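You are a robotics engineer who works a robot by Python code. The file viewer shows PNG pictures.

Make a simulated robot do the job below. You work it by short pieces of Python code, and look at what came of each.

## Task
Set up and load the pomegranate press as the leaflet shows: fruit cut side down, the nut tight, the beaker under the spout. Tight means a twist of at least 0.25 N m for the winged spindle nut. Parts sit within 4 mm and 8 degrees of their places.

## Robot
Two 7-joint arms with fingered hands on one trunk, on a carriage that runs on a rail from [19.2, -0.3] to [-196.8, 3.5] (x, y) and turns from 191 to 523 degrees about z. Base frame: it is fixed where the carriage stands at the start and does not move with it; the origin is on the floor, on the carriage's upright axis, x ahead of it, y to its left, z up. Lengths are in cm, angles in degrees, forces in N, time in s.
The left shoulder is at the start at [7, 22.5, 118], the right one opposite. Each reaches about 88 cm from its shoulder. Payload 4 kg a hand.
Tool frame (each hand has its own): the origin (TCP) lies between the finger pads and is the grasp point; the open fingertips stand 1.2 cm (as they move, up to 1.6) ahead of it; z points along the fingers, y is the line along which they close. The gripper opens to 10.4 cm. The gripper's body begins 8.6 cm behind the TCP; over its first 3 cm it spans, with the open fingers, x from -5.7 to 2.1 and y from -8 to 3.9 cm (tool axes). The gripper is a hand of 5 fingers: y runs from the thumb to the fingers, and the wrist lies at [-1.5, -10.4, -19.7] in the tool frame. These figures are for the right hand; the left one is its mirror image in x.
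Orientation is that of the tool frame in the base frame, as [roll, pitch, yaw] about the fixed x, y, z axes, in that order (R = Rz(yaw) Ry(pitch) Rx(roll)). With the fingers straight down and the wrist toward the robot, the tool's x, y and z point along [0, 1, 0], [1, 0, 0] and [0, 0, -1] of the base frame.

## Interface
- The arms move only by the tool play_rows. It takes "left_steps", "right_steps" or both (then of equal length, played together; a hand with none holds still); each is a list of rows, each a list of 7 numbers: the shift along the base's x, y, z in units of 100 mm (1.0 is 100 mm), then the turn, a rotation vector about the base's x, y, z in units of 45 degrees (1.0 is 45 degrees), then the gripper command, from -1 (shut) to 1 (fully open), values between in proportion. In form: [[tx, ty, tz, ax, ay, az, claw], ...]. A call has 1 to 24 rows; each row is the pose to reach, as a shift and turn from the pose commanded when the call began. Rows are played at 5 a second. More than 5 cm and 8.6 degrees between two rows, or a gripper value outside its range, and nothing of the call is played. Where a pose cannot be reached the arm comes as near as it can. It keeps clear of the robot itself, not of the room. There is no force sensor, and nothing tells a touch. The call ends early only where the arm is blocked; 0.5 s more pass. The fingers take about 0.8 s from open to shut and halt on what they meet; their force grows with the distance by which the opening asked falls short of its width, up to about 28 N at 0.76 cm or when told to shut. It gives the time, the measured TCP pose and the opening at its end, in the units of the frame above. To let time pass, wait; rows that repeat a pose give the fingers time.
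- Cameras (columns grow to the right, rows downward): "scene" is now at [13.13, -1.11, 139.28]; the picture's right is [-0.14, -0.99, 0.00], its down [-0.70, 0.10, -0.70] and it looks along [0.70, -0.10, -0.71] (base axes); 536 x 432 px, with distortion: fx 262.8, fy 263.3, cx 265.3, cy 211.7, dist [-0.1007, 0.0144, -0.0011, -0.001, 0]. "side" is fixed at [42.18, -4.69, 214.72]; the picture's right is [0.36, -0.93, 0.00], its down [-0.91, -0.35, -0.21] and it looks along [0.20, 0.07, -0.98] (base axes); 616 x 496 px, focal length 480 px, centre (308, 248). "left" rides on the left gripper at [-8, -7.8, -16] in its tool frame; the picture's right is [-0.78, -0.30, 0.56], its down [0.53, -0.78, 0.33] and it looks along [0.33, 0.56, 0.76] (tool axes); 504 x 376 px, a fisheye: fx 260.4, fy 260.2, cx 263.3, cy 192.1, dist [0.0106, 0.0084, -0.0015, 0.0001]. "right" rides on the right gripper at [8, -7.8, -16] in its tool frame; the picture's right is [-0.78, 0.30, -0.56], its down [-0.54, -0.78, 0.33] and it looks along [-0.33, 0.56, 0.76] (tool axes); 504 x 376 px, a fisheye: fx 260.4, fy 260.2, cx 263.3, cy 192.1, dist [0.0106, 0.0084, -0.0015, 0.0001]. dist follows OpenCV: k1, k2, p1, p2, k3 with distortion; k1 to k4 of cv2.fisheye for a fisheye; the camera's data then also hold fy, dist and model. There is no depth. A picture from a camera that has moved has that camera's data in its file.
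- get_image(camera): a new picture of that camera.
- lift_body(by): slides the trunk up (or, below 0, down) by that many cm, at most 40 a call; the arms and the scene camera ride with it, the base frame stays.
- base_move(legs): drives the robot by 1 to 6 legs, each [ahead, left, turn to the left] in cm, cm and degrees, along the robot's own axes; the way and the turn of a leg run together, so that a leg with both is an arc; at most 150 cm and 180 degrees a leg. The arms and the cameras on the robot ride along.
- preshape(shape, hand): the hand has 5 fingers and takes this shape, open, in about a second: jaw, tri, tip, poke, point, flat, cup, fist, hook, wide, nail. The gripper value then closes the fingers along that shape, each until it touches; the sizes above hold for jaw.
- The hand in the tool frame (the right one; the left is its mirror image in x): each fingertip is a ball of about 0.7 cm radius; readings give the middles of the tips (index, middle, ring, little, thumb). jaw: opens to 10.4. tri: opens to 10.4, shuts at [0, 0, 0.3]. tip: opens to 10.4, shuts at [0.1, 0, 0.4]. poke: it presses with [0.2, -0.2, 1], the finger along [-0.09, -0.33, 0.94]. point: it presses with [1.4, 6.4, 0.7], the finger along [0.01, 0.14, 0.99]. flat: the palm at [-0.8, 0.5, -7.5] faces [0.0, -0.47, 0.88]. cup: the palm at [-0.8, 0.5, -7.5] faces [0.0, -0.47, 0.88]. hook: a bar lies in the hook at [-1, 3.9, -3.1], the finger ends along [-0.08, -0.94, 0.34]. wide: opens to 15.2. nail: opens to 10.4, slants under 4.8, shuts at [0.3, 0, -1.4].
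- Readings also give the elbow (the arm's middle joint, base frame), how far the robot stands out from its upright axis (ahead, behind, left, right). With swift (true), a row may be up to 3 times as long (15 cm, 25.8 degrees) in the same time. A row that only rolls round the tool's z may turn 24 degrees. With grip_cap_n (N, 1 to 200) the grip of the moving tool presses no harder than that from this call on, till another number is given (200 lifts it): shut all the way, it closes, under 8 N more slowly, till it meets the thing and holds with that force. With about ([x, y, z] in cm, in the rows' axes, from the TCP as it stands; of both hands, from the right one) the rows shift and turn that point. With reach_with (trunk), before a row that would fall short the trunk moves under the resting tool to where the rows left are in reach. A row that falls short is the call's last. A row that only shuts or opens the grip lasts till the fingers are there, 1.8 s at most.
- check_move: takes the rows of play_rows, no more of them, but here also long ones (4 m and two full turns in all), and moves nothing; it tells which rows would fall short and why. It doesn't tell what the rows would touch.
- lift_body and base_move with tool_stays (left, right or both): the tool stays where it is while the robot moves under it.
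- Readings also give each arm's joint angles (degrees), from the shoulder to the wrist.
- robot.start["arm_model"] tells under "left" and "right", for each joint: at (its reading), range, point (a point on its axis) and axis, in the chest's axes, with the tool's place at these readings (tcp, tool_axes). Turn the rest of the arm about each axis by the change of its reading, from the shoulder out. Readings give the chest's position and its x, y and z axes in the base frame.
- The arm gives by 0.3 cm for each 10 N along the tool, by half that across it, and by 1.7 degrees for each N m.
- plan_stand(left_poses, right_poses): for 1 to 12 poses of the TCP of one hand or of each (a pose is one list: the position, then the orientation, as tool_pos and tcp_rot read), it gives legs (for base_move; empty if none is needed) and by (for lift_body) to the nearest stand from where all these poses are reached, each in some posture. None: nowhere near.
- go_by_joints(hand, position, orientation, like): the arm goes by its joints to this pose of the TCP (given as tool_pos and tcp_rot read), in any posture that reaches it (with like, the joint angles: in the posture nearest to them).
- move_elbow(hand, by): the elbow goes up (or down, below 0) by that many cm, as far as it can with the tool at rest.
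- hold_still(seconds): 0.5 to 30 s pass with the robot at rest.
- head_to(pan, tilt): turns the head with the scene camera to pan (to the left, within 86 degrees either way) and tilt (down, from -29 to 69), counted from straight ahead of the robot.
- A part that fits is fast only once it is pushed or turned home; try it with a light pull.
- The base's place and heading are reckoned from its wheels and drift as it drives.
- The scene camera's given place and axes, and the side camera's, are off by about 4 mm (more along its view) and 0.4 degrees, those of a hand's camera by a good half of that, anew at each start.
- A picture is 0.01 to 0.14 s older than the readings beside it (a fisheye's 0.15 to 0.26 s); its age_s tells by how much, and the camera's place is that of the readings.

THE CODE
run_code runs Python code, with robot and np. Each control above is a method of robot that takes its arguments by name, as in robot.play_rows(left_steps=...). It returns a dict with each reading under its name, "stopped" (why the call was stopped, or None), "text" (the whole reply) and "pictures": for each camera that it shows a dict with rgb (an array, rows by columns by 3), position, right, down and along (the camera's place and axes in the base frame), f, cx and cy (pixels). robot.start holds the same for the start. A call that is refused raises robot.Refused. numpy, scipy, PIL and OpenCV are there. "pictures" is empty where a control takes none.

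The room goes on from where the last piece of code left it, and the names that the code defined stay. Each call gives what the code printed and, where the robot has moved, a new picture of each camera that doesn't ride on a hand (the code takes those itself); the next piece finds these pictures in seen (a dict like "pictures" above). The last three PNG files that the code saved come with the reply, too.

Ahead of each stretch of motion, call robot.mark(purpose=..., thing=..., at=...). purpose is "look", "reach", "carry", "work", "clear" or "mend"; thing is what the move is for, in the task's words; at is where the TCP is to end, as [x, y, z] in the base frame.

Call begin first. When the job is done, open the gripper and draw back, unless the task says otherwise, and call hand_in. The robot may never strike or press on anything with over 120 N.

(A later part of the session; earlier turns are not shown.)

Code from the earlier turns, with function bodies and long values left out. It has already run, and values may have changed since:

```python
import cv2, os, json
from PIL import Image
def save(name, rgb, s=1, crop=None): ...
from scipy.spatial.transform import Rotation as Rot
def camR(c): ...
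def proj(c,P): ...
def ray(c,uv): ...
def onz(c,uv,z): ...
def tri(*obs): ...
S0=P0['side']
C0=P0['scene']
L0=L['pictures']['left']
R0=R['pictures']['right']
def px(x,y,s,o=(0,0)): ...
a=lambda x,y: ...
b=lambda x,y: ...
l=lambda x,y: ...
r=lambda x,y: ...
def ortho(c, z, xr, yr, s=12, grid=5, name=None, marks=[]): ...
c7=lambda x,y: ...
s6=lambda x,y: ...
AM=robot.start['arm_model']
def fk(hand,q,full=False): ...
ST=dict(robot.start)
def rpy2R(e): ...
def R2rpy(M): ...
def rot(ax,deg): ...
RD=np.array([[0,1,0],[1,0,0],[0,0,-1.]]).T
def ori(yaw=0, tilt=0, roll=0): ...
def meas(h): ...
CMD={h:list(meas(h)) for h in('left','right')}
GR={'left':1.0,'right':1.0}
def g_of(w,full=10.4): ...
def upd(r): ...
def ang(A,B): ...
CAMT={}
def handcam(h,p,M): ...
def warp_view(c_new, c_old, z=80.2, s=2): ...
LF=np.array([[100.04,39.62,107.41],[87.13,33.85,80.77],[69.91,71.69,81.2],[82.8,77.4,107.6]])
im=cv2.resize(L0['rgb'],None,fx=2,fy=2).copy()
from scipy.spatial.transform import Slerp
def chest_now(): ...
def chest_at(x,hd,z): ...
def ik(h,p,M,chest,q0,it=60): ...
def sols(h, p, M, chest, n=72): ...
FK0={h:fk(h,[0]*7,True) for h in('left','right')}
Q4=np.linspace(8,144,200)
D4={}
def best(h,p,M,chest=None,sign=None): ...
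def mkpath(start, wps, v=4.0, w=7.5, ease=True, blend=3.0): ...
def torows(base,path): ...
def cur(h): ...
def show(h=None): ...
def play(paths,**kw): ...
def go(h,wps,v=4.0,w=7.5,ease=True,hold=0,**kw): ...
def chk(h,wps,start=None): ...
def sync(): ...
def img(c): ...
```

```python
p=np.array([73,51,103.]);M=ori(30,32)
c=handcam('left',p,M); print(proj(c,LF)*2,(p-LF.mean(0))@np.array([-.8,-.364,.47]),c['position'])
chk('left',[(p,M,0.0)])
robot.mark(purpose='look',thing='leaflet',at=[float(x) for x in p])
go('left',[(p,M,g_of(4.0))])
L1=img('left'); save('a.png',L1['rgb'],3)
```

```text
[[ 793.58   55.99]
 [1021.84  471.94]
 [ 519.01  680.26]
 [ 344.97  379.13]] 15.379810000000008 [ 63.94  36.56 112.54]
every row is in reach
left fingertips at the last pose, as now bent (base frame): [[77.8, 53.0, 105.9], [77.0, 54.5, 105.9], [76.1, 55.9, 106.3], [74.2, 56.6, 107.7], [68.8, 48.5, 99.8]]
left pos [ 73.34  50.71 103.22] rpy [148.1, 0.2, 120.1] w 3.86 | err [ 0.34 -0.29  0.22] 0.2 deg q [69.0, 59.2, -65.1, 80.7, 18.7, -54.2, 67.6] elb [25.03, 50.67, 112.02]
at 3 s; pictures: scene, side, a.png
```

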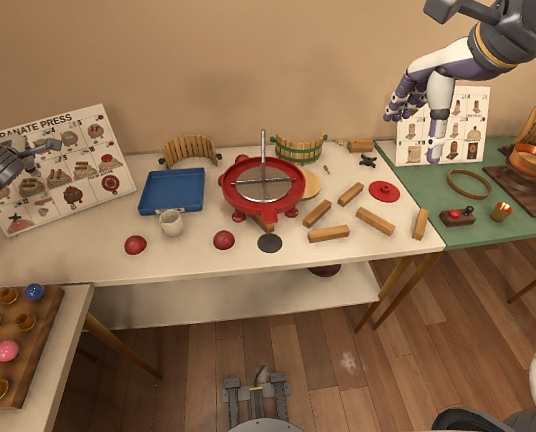

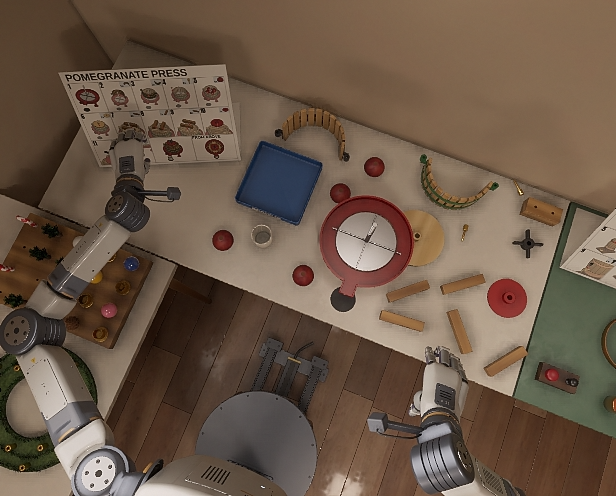

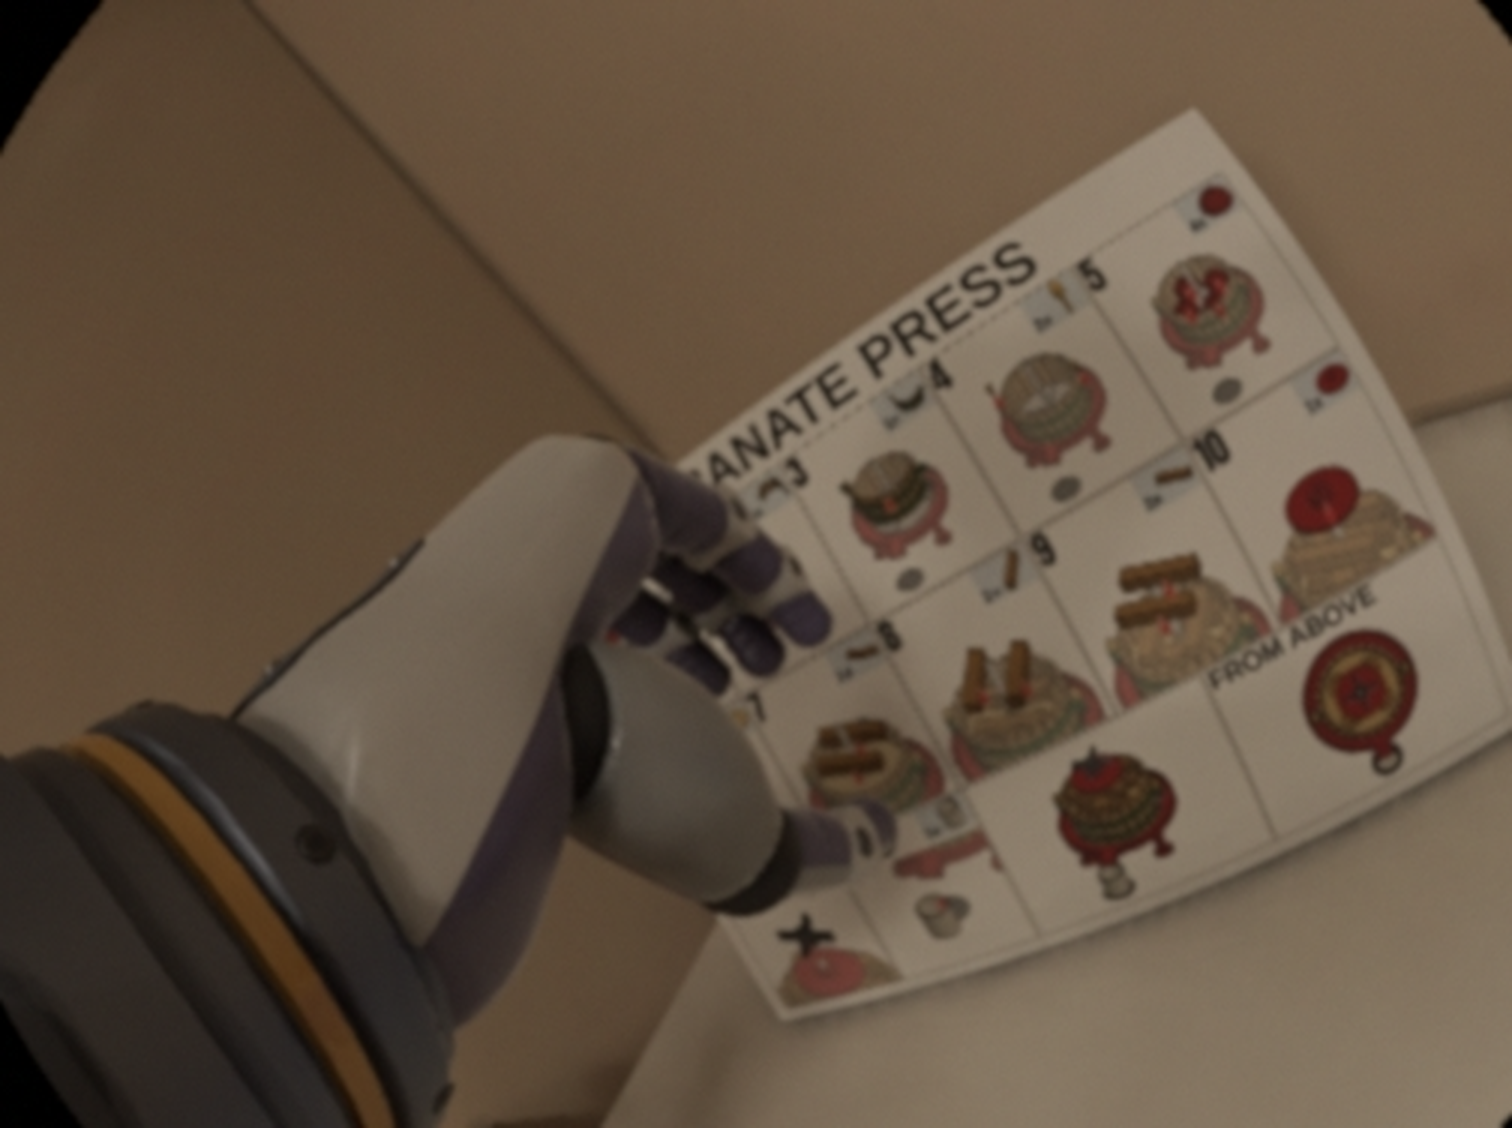

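```python
def imgN(c,n=6):
    ps=[img(c) for _ in range(n)]; o=dict(ps[-1]); o['rgb']=np.clip(np.mean([p['rgb'] for p in ps],0)+0.5,0,255).astype(np.uint8); o['f32']=np.mean([p['rgb'] for p in ps],0).astype(np.float32)
    o['sd']=np.std([p['rgb'].astype(float) for p in ps],0).mean(); o['psd']=np.std([p['position'] for p in ps],0); return o
L1=imgN('left',10); print(L1['sd'],L1['psd'],L1['position'])
def sharpen(f,sig=1.0,it=20):
    f=np.clip(f.astype(np.float32),1,255); e=f.copy()
    for _ in range(it): e*=cv2.GaussianBlur(f/np.maximum(cv2.GaussianBlur(e,(0,0),sig),1e-3),(0,0),sig)
    return e
t3=lambda x,y:px(x,y,3)
def rect_plane(c,f,O,U,V,W,H):
    uu,vv=np.meshgrid((np.arange(W)+.5)/W,(np.arange(H)+.5)/H); P=O+uu.reshape(-1,1)*U+vv.reshape(-1,1)*V
    uv=proj(c,P).astype(np.float32); return cv2.remap(f,uv[:,0].reshape(H,W),uv[:,1].reshape(H,W),cv2.INTER_LANCZOS4)
TR=tri((S0,s6(1052,57)),(L1,t3(1193,108)),(C0,c7(711,55)))[0]; BL=tri((S0,s6(300,670)),(C0,c7(50,993)),(L1,t3(785,1020)))[0]; BR=LF[1]
print(TR,BL)
f=sharpen(L1['f32'],1.0,25); U=BR-BL; V=BR-TR; O=TR-U
im=rect_plane(L1,f,O+0.18*U,0.85*U,1.02*V,1500,1280); im=np.clip(im*1.6,0,255).astype(np.uint8); Image.fromarray(im).save('a.png')
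im=rect_plane(L1,f,O+0.36*U+0.66*V,0.6*U,0.34*V,1600,650); im=np.clip(im*1.8,0,255).astype(np.uint8); Image.fromarray(im).save('b.png')
```

```text
4.081441260679253 [0. 0. 0.] [ 64.32  36.22 112.62]
[100.36  39.81 106.94] [70.37 72.06 80.78]
at 3 s; pictures: a.png, b.png
```

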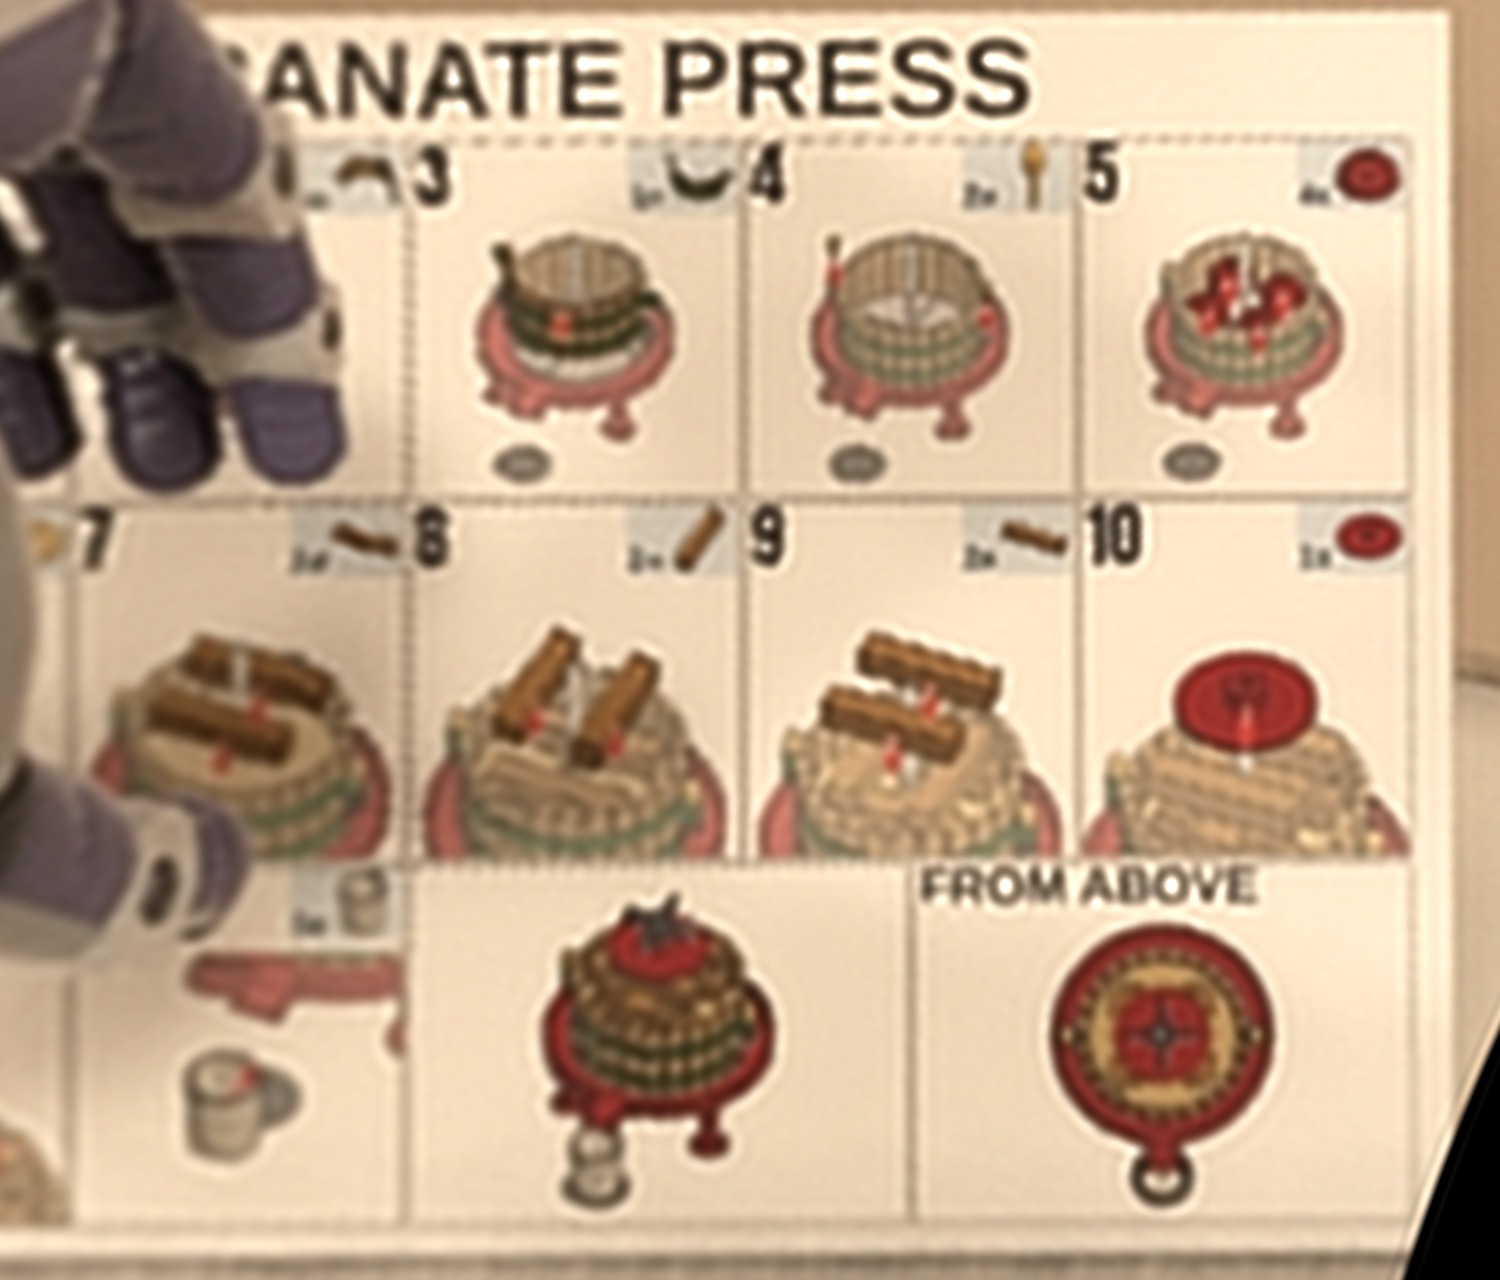

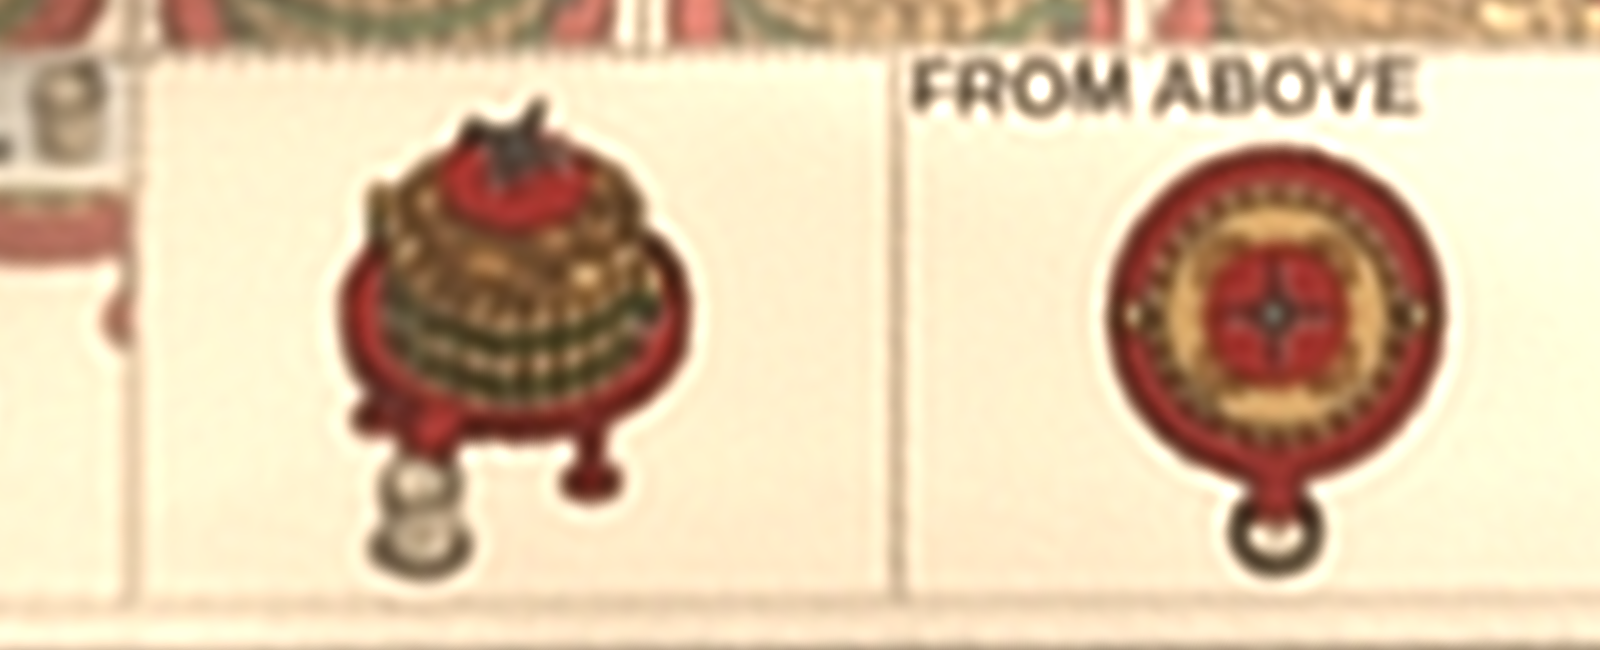

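```python
L1=imgN('left',40)
f=sharpen(L1['f32'],1.0,60)
lu,lv=np.linalg.norm(U),np.linalg.norm(V); print(lu,lv,U@V/lu/lv)
def leafcrop(u0,v0,du,dv,s,f=f,gain=1.7):
    im=rect_plane(L1,f,O+u0/lu*U+v0/lv*V,du/lu*U,dv/lv*V,int(du*s),int(dv*s)); return np.clip(im*gain,0,255).astype(np.uint8)
Image.fromarray(leafcrop(9,13.5,24.5,7,65)).save('a.png')
Image.fromarray(leafcrop(31.5,21,7,8,150,gain=2.0)).save('b.png')
Image.fromarray(leafcrop(16.5,2.5,24.5,9.5,65)).save('c.png')
```

```text
41.72878064884766 29.928206715195564 0.0049152720730381285
at 3 s; pictures: a.png, b.png, c.png
```

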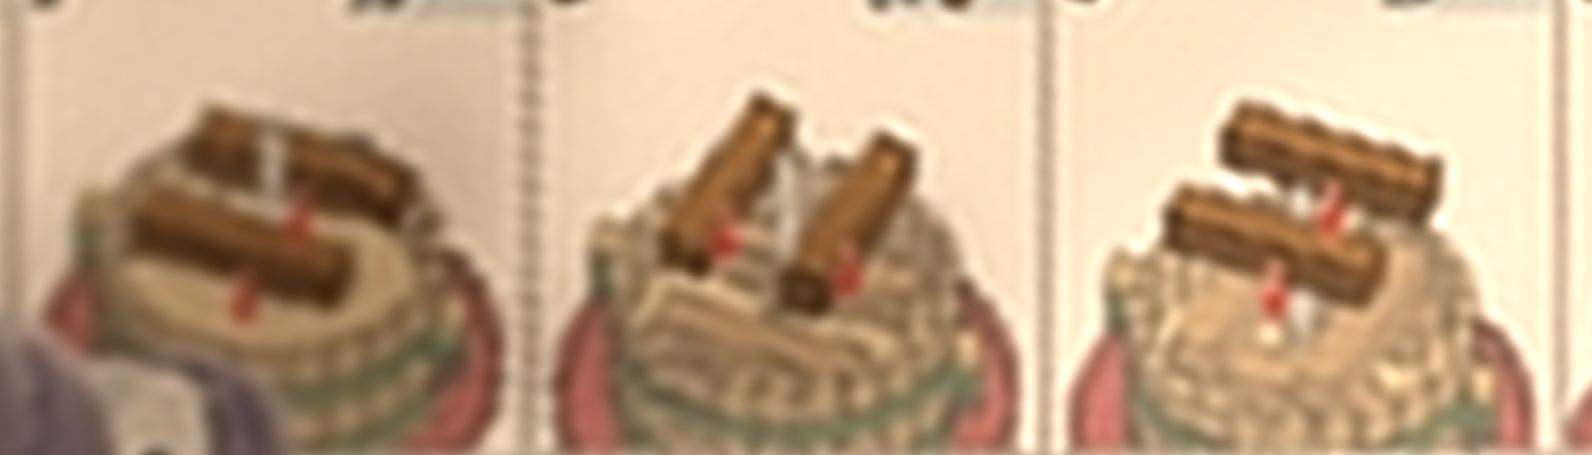

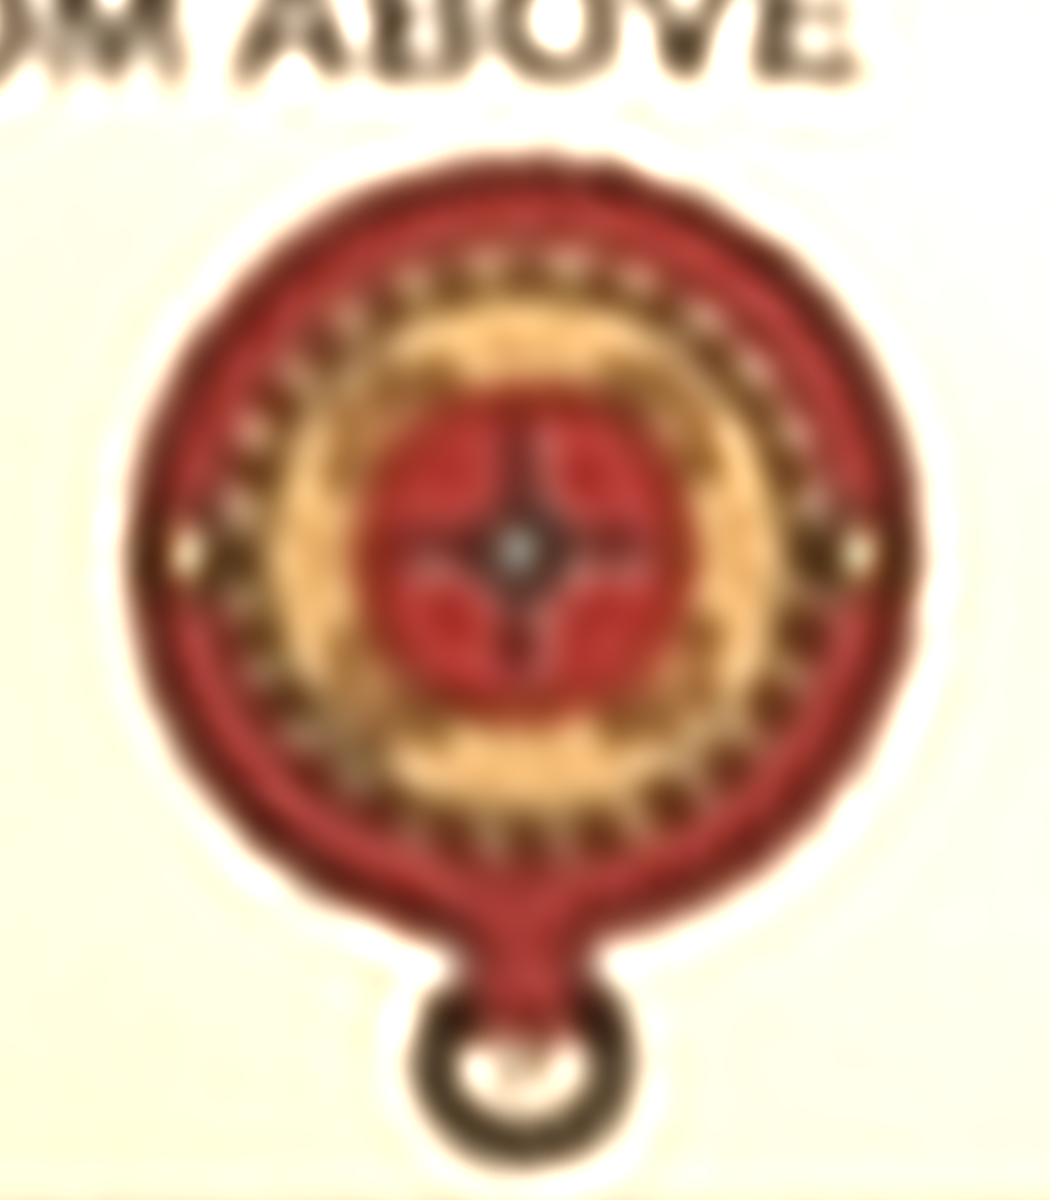

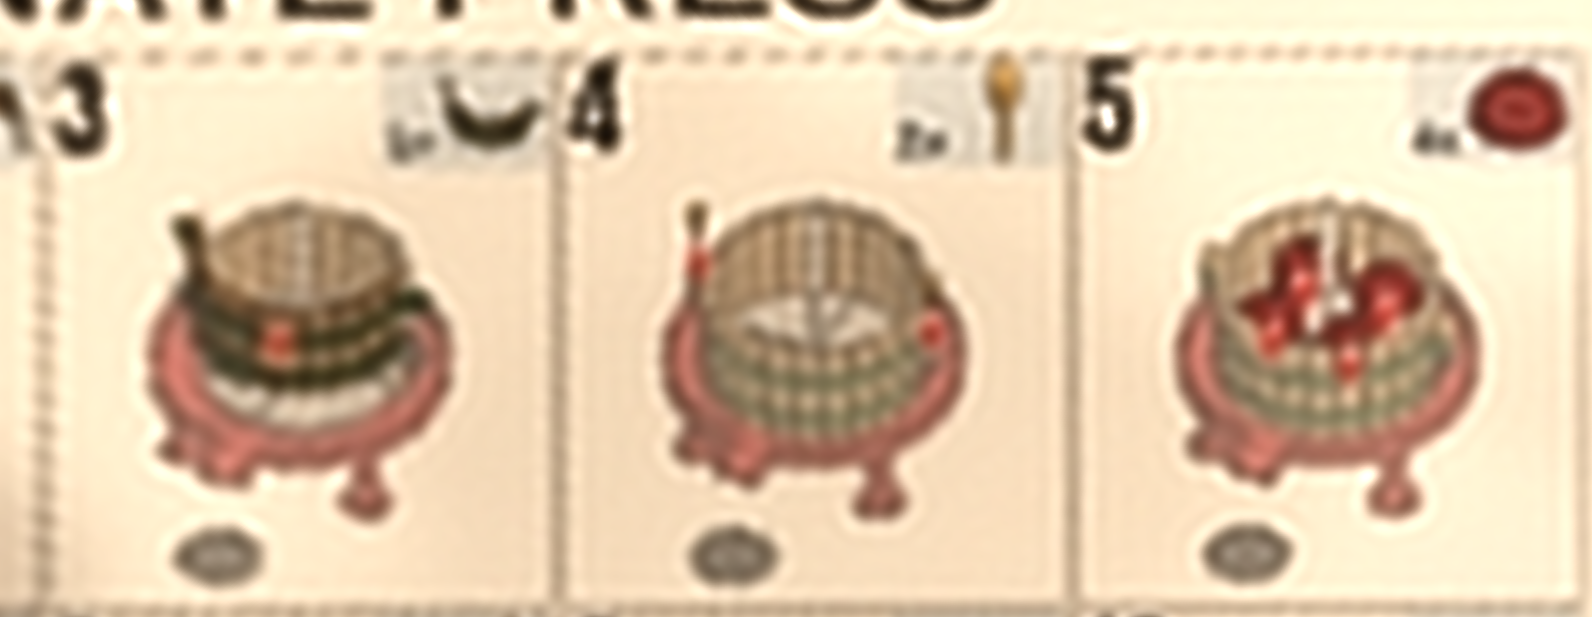

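```python
S1=imgN('side',16); C1=imgN('scene',16); R1=imgN('right',16)
print(S1['position'],C1['position'],R1['position'],S1['sd'],C1['sd'],R1['sd'])
def zoom(c,P,half,s,marks=None,gain=1.0,sh=0,lines=None):
    u,v=proj(c,P)[0] if len(P)==3 else P
    hx,hy=(half,half) if np.isscalar(half) else half
    x0,y0=int(round(u-hx)),int(round(v-hy)); f=c.get('f32',c['rgb'].astype(np.float32))
    if sh: f=sharpen(f,sh,15)
    A=np.array([[1/s,0,x0+0.5/s-0.5],[0,1/s,y0+0.5/s-0.5]])
    im=cv2.warpAffine(f,A,(int(2*hx*s),int(2*hy*s)),flags=cv2.INTER_CUBIC|cv2.WARP_INVERSE_MAP)
    im=np.ascontiguousarray(np.clip(im*gain,0,255).astype(np.uint8))
    T=lambda P:(proj(c,P)-[x0,y0]+0.5)*s-0.5
    if marks is not None:
        for q in T(marks): cv2.drawMarker(im,(int(round(q[0])),int(round(q[1]))),(0,255,0),cv2.MARKER_CROSS,9,1)
    for i,Ln in enumerate(lines or []):
        cv2.polylines(im,[np.round(T(Ln)*16).astype(np.int32)],False,[(0,255,255),(255,255,0),(0,255,0),(255,0,255)][i%4],1,cv2.LINE_AA,4)
    print('zoom origin',(x0,y0),'s',s)
    return im
def sv(name,*ims,vert=False):
    ax=0 if vert else 1; m=max(i.shape[1-ax] for i in ims)
    ims=[np.pad(i,((0,0),(0,m-i.shape[1]),(0,0))) if vert else np.pad(i,((0,m-i.shape[0]),(0,0),(0,0))) for i in ims]
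    Image.fromarray(np.concatenate(ims,ax)).save(name)
sv('a.png',zoom(S1,(100,15,85),(45,40),8,gain=1.3),zoom(C1,(100,15,85),(36,32),10,gain=1.1))
sv('b.png',zoom(C1,(72,-9,90),(55,55),7,gain=1.2),zoom(R1,(72,-9,90),(65,65),6,gain=1.3))
sv('c.png',zoom(S1,(100,-35,83),(75,50),9,gain=1.3))
```

```text
[ 42.18  -4.69 214.72] [ 13.1   -1.12 139.51] [ 36.53 -19.04 136.84] 0.728081406154306 0.8105139235407347 5.098582708702544
zoom origin (270, 96) s 8
zoom origin (155, 123) s 10
zoom origin (210, 132) s 7
zoom origin (92, 48) s 6
zoom origin (403, 147) s 9
at 3 s; pictures: a.png, b.png, c.png
```

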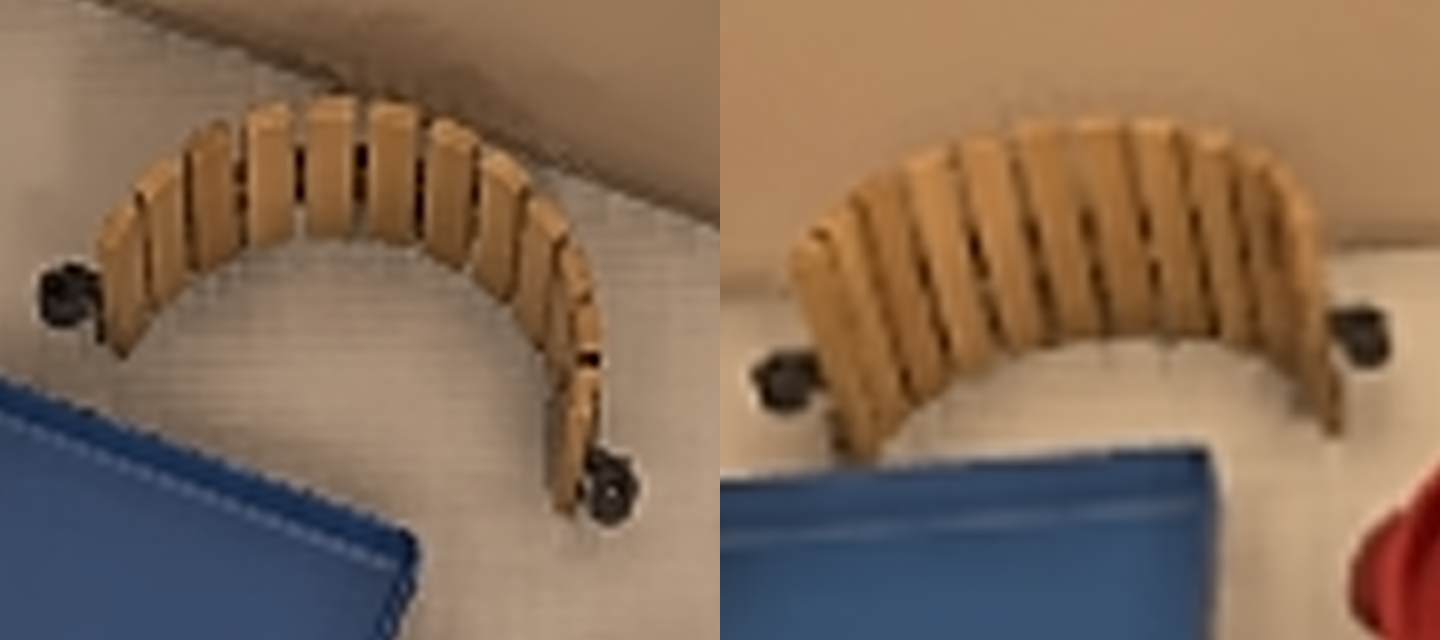

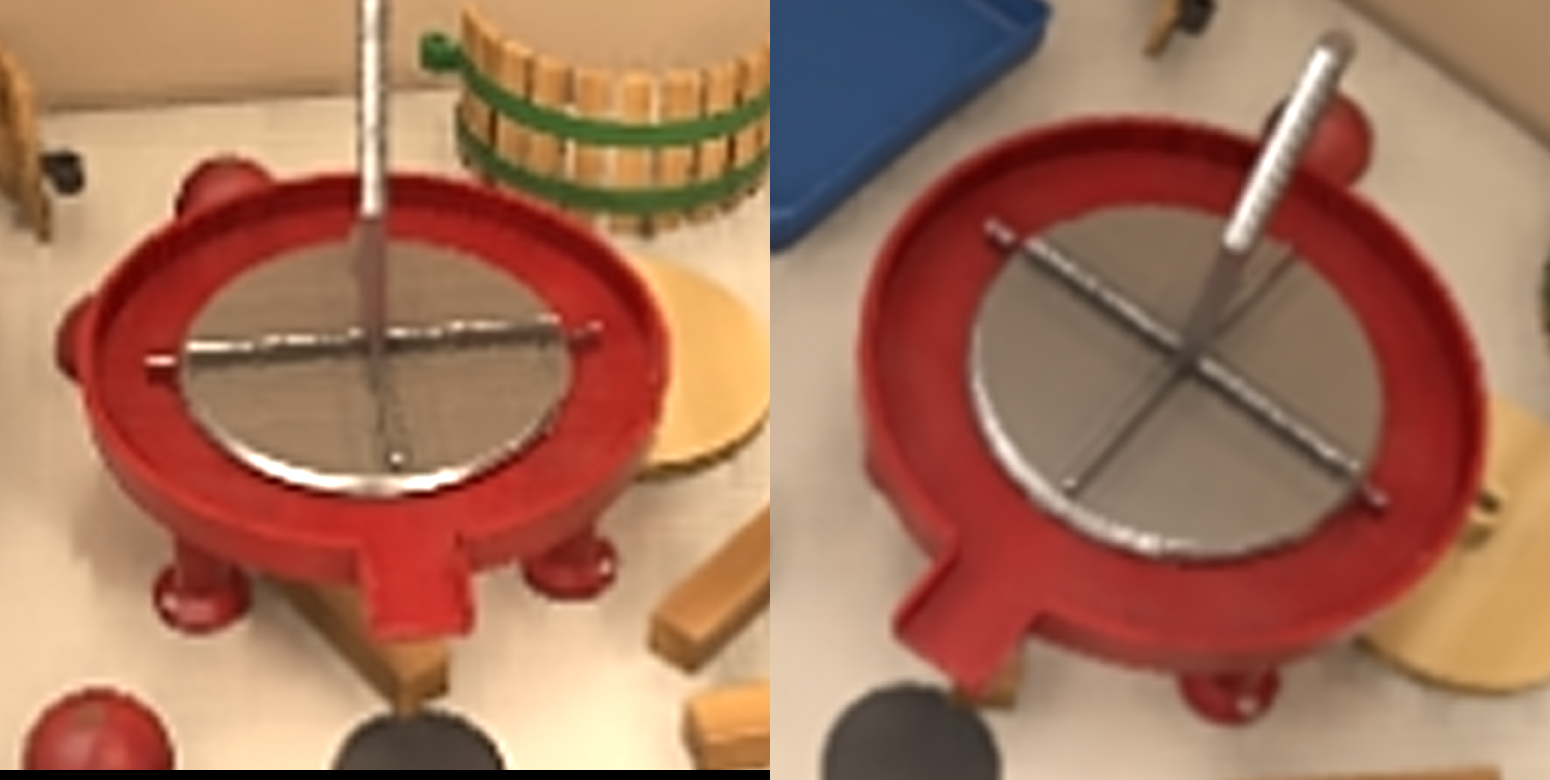

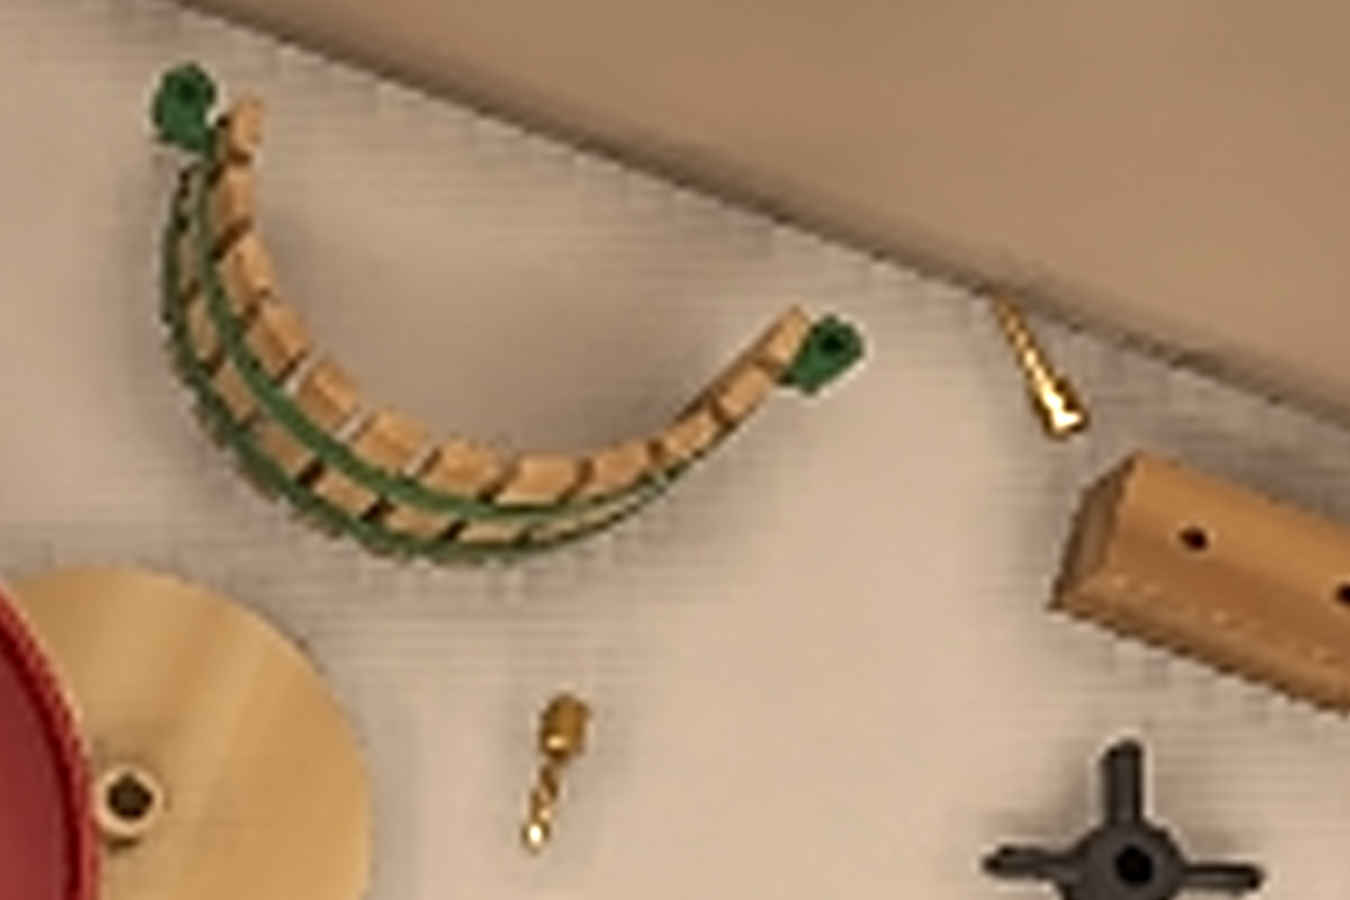

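```python
tests=[('left','blk pick',(105.2,15,86.8),ori(0,4,-28)),('left','blk place',(83.1,-9,95.5),ori(0,4,-28)),('left','blk high',(90,0,104),ori(0,4,-28)),
       ('right','grn pick',(94.7,-26.9,86.8),ori(0,12,0)),('right','grn place',(65.7,-9,95.5),ori(0,12,0))]
for hd in(-8,-14,-20):
  for z in(114,108):
    ch=chest_at(19,hd,z); print('stand',hd,z)
    for h,n,p,M in tests: print('   ',n,best(h,p,M,ch))
```

```text
stand -8 114
    blk pick (np.float64(18.0), array([ 70.,  13.,  -6.,  20.,  41., -51.,  -5.]), array([ 62.,  24., 105.]))
    blk place (np.float64(47.0), array([ 74.,  28., -72.,  97.,  42., -66.,  86.]), array([ 61.,  31., 106.]))
    blk high (np.float64(57.4), array([ 91.,  38., -81.,  87.,  66., -57.,  71.]), array([ 60.,  36., 115.]))
    grn pick (np.float64(41.9), array([  88.,   26., -105.,   62., -122.,   35., -129.]), array([ 52., -41., 112.]))
    grn place (np.float64(13.8), array([ 133.,   11., -133.,  130., -131.,   58.,  -53.]), array([ 47., -32., 136.]))
stand -8 108
    blk pick (np.float64(26.7), array([ 71.,  14.,  -5.,  29.,  37., -59.,   2.]), array([62., 24., 99.]))
    blk place (np.float64(47.2), array([ 84.,  29., -76.,  97.,  51., -67.,  87.]), array([ 61.,  31., 105.]))
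    blk high (np.float64(57.6), array([101.,  37., -87.,  84.,  75., -57.,  70.]), array([ 59.,  36., 114.]))
    grn pick (np.float64(39.2), array([  94.,   27., -105.,   65., -115.,   39., -133.]), array([ 52., -42., 109.]))
    grn place (np.float64(14.4), array([ 143.,   14., -131.,  130., -119.,   53.,  -61.]), array([ 43., -33., 134.]))
stand -14 114
    blk pick (np.float64(36.4), array([ 60.,  21.,  -4.,  38.,  41., -58.,   2.]), array([ 62.,  25., 100.]))
    blk place (np.float64(41.1), array([ 65.,  35., -62., 103.,  39., -71.,  84.]), array([ 61.,  31., 103.]))
    blk high (np.float64(51.2), array([ 83.,  46., -70.,  93.,  61., -63.,  71.]), array([ 61.,  36., 112.]))
    grn pick (np.float64(36.6), array([  89.,   14., -110.,   52., -112.,   31., -135.]), array([ 51., -38., 113.]))
    grn place (np.float64(18.5), array([ 129.,    8., -128.,  126., -130.,   57.,  -57.]), array([ 46., -33., 135.]))
stand -14 108
    blk pick (np.float64(41.1), array([ 63.,  22.,  -4.,  43.,  39., -64.,   7.]), array([62., 25., 95.]))
    blk place (np.float64(41.3), array([ 76.,  36., -66., 103.,  47., -73.,  86.]), array([ 63.,  31., 102.]))
    blk high (np.float64(54.1), array([101.,  46., -85.,  90.,  73., -60.,  72.]), array([ 61.,  36., 113.]))
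    grn pick (np.float64(33.9), array([  95.,   16., -110.,   55., -106.,   35., -138.]), array([ 51., -39., 110.]))
    grn place (np.float64(19.0), array([ 139.,   10., -126.,  125., -119.,   52.,  -65.]), array([ 42., -34., 133.]))
stand -20 114
    blk pick (np.float64(46.6), array([ 52.,  29.,  -1.,  49.,  44., -61.,   6.]), array([62., 26., 97.]))
    blk place (np.float64(35.6), array([ 51.,  36., -43., 108.,  34., -79.,  77.]), array([61., 29., 97.]))
    blk high (np.float64(45.7), array([ 73.,  53., -56.,  98.,  58., -69.,  69.]), array([ 62.,  36., 109.]))
    grn pick (np.float64(24.7), array([  89.,    2., -115.,   39.,  -96.,   28., -147.]), array([ 50., -35., 112.]))
    grn place (np.float64(23.1), array([ 123.,    6., -121.,  121., -130.,   59.,  -65.]), array([ 45., -35., 132.]))
stand -20 108
    blk pick (np.float64(50.4), array([ 56.,  35., -11.,  52.,  49., -64.,  14.]), array([63., 28., 94.]))
    blk place (np.float64(35.7), array([ 71.,  44., -60., 108.,  46., -77.,  86.]), array([ 64.,  31., 101.]))
    blk high (np.float64(48.5), array([ 99.,  56., -82.,  96.,  71., -63.,  73.]), array([ 62.,  37., 112.]))
    grn pick (np.float64(23.9), array([  96.,    3., -119.,   43.,  -89.,   30., -148.]), array([ 50., -35., 111.]))
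    grn place (np.float64(23.7), array([ 135.,    6., -121.,  120., -118.,   52.,  -69.]), array([ 40., -34., 131.]))
at 3 s; pictures: none, as the robot has not moved
```

```python
robot.mark(purpose='reach',thing='basket half with the black hoops',at=[105.2,15,86.8])
Mb=ori(0,4,-28)
go('left',[(np.array([69,35,109.]),rot('z',13)@Mb,GR['left'])])
r_=upd(robot.base_move(legs=[[19,0,-13]])); print(r_['text'])
r_=upd(robot.lift_body(by=-6)); print(r_['stopped'])
r_=upd(robot.preshape(shape='tri',hand='left')); print(r_['text'])
sync(); GR['left']=1.0
L2=imgN('left',16); save('a.png',np.clip(sharpen(L2['f32'],0.9,15)*1.2,0,255).astype(np.uint8),3)
```

```text
left pos [ 68.9   35.04 109.09] rpy [175.3, 28.1, 100.9] w 3.97 | err [-0.1   0.04  0.09] 0.3 deg q [76.3, 58.6, -57.4, 81.4, 77.7, -60.6, 40.8] elb [25.64, 50.63, 114.95]
time: 7.2
left_tool_pos: [93.76, 17.64, 108.94]
left_tcp_rot: [175.4, 28.1, 87.5]
left_gripper_width: 3.97
left_shape: jaw
left_fingertips: [[-0.67, 2.68, 0.34], [1.03, 2.69, 0.41], [2.68, 2.73, 0.06], [4.12, 3.08, -1.22], [0.01, -2.85, 0.34]]
left_joint angles: [76.3, 58.7, -57.4, 81.4, 77.6, -60.6, 40.9]
left_elbow: [55.5, 42.7, 114.61]
right_tool_pos: [55.47, -36.96, 120.9]
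right_tcp_rot: [-180.0, 0.0, 76.5]
right_gripper_width: 10.36
right_shape: jaw
right_fingertips: [[0.63, 5.84, 0.27], [-1.15, 5.94, 0.41], [-2.74, 5.91, -0.02], [-4.35, 5.73, -1.85], [-0.07, -5.93, 0.18]]
right_joint angles: [86.2, 57.5, -36.9, 121.8, -99.8, 114.7, -127.7]
right_elbow: [32.29, -55.77, 118.65]
trunk travel left (down, up): [-67.7, 26.3]
robot x, y, heading: [18.59, -0.24, -13.5]
stands out: [74.6, 234.3, 57.9, 63.8]
chest position: [18.57, -0.42, 118.31]
chest axes: [[0.9722, -0.2342, -0.0011], [0.2342, 0.9722, -0.0002], [0.0012, -0.0001, 1.0]]
head pan, tilt: [-7.8, 45.3]
None
time: 9.5
left_tool_pos: [93.72, 17.58, 103.01]
left_tcp_rot: [175.3, 28.1, 87.5]
left_gripper_width: 9.65
left_shape: tri
left_fingertips: [[-0.81, 5.52, 0.39], [0.99, 5.79, 0.35], [2.52, -0.83, -5.28], [3.72, -1.02, -5.69], [0.04, -5.89, 0.21]]
left_joint angles: [76.3, 58.7, -57.7, 81.4, 77.6, -60.3, 40.9]
left_elbow: [55.42, 42.88, 109.08]
right_tool_pos: [55.3, -37.12, 114.95]
right_tcp_rot: [-180.0, 0.0, 76.5]
right_gripper_width: 10.36
right_shape: jaw
right_fingertips: [[0.63, 5.84, 0.27], [-1.15, 5.94, 0.41], [-2.74, 5.91, -0.02], [-4.35, 5.73, -1.85], [-0.07, -5.93, 0.18]]
right_joint angles: [85.9, 57.6, -36.9, 122.0, -99.9, 114.5, -127.7]
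right_elbow: [32.29, -55.55, 112.54]
trunk travel left (down, up): [-61.7, 32.3]
robot x, y, heading: [18.62, -0.24, -13.6]
stands out: [75.9, 234.4, 57.9, 63.9]
chest position: [18.55, -0.25, 112.43]
chest axes: [[0.9722, -0.2343, 0.0], [0.2343, 0.9722, 0.0], [0.0, 0.0, 1.0]]
head pan, tilt: [-7.8, 45.3]
at 14 s; pictures: scene, side, a.png
```

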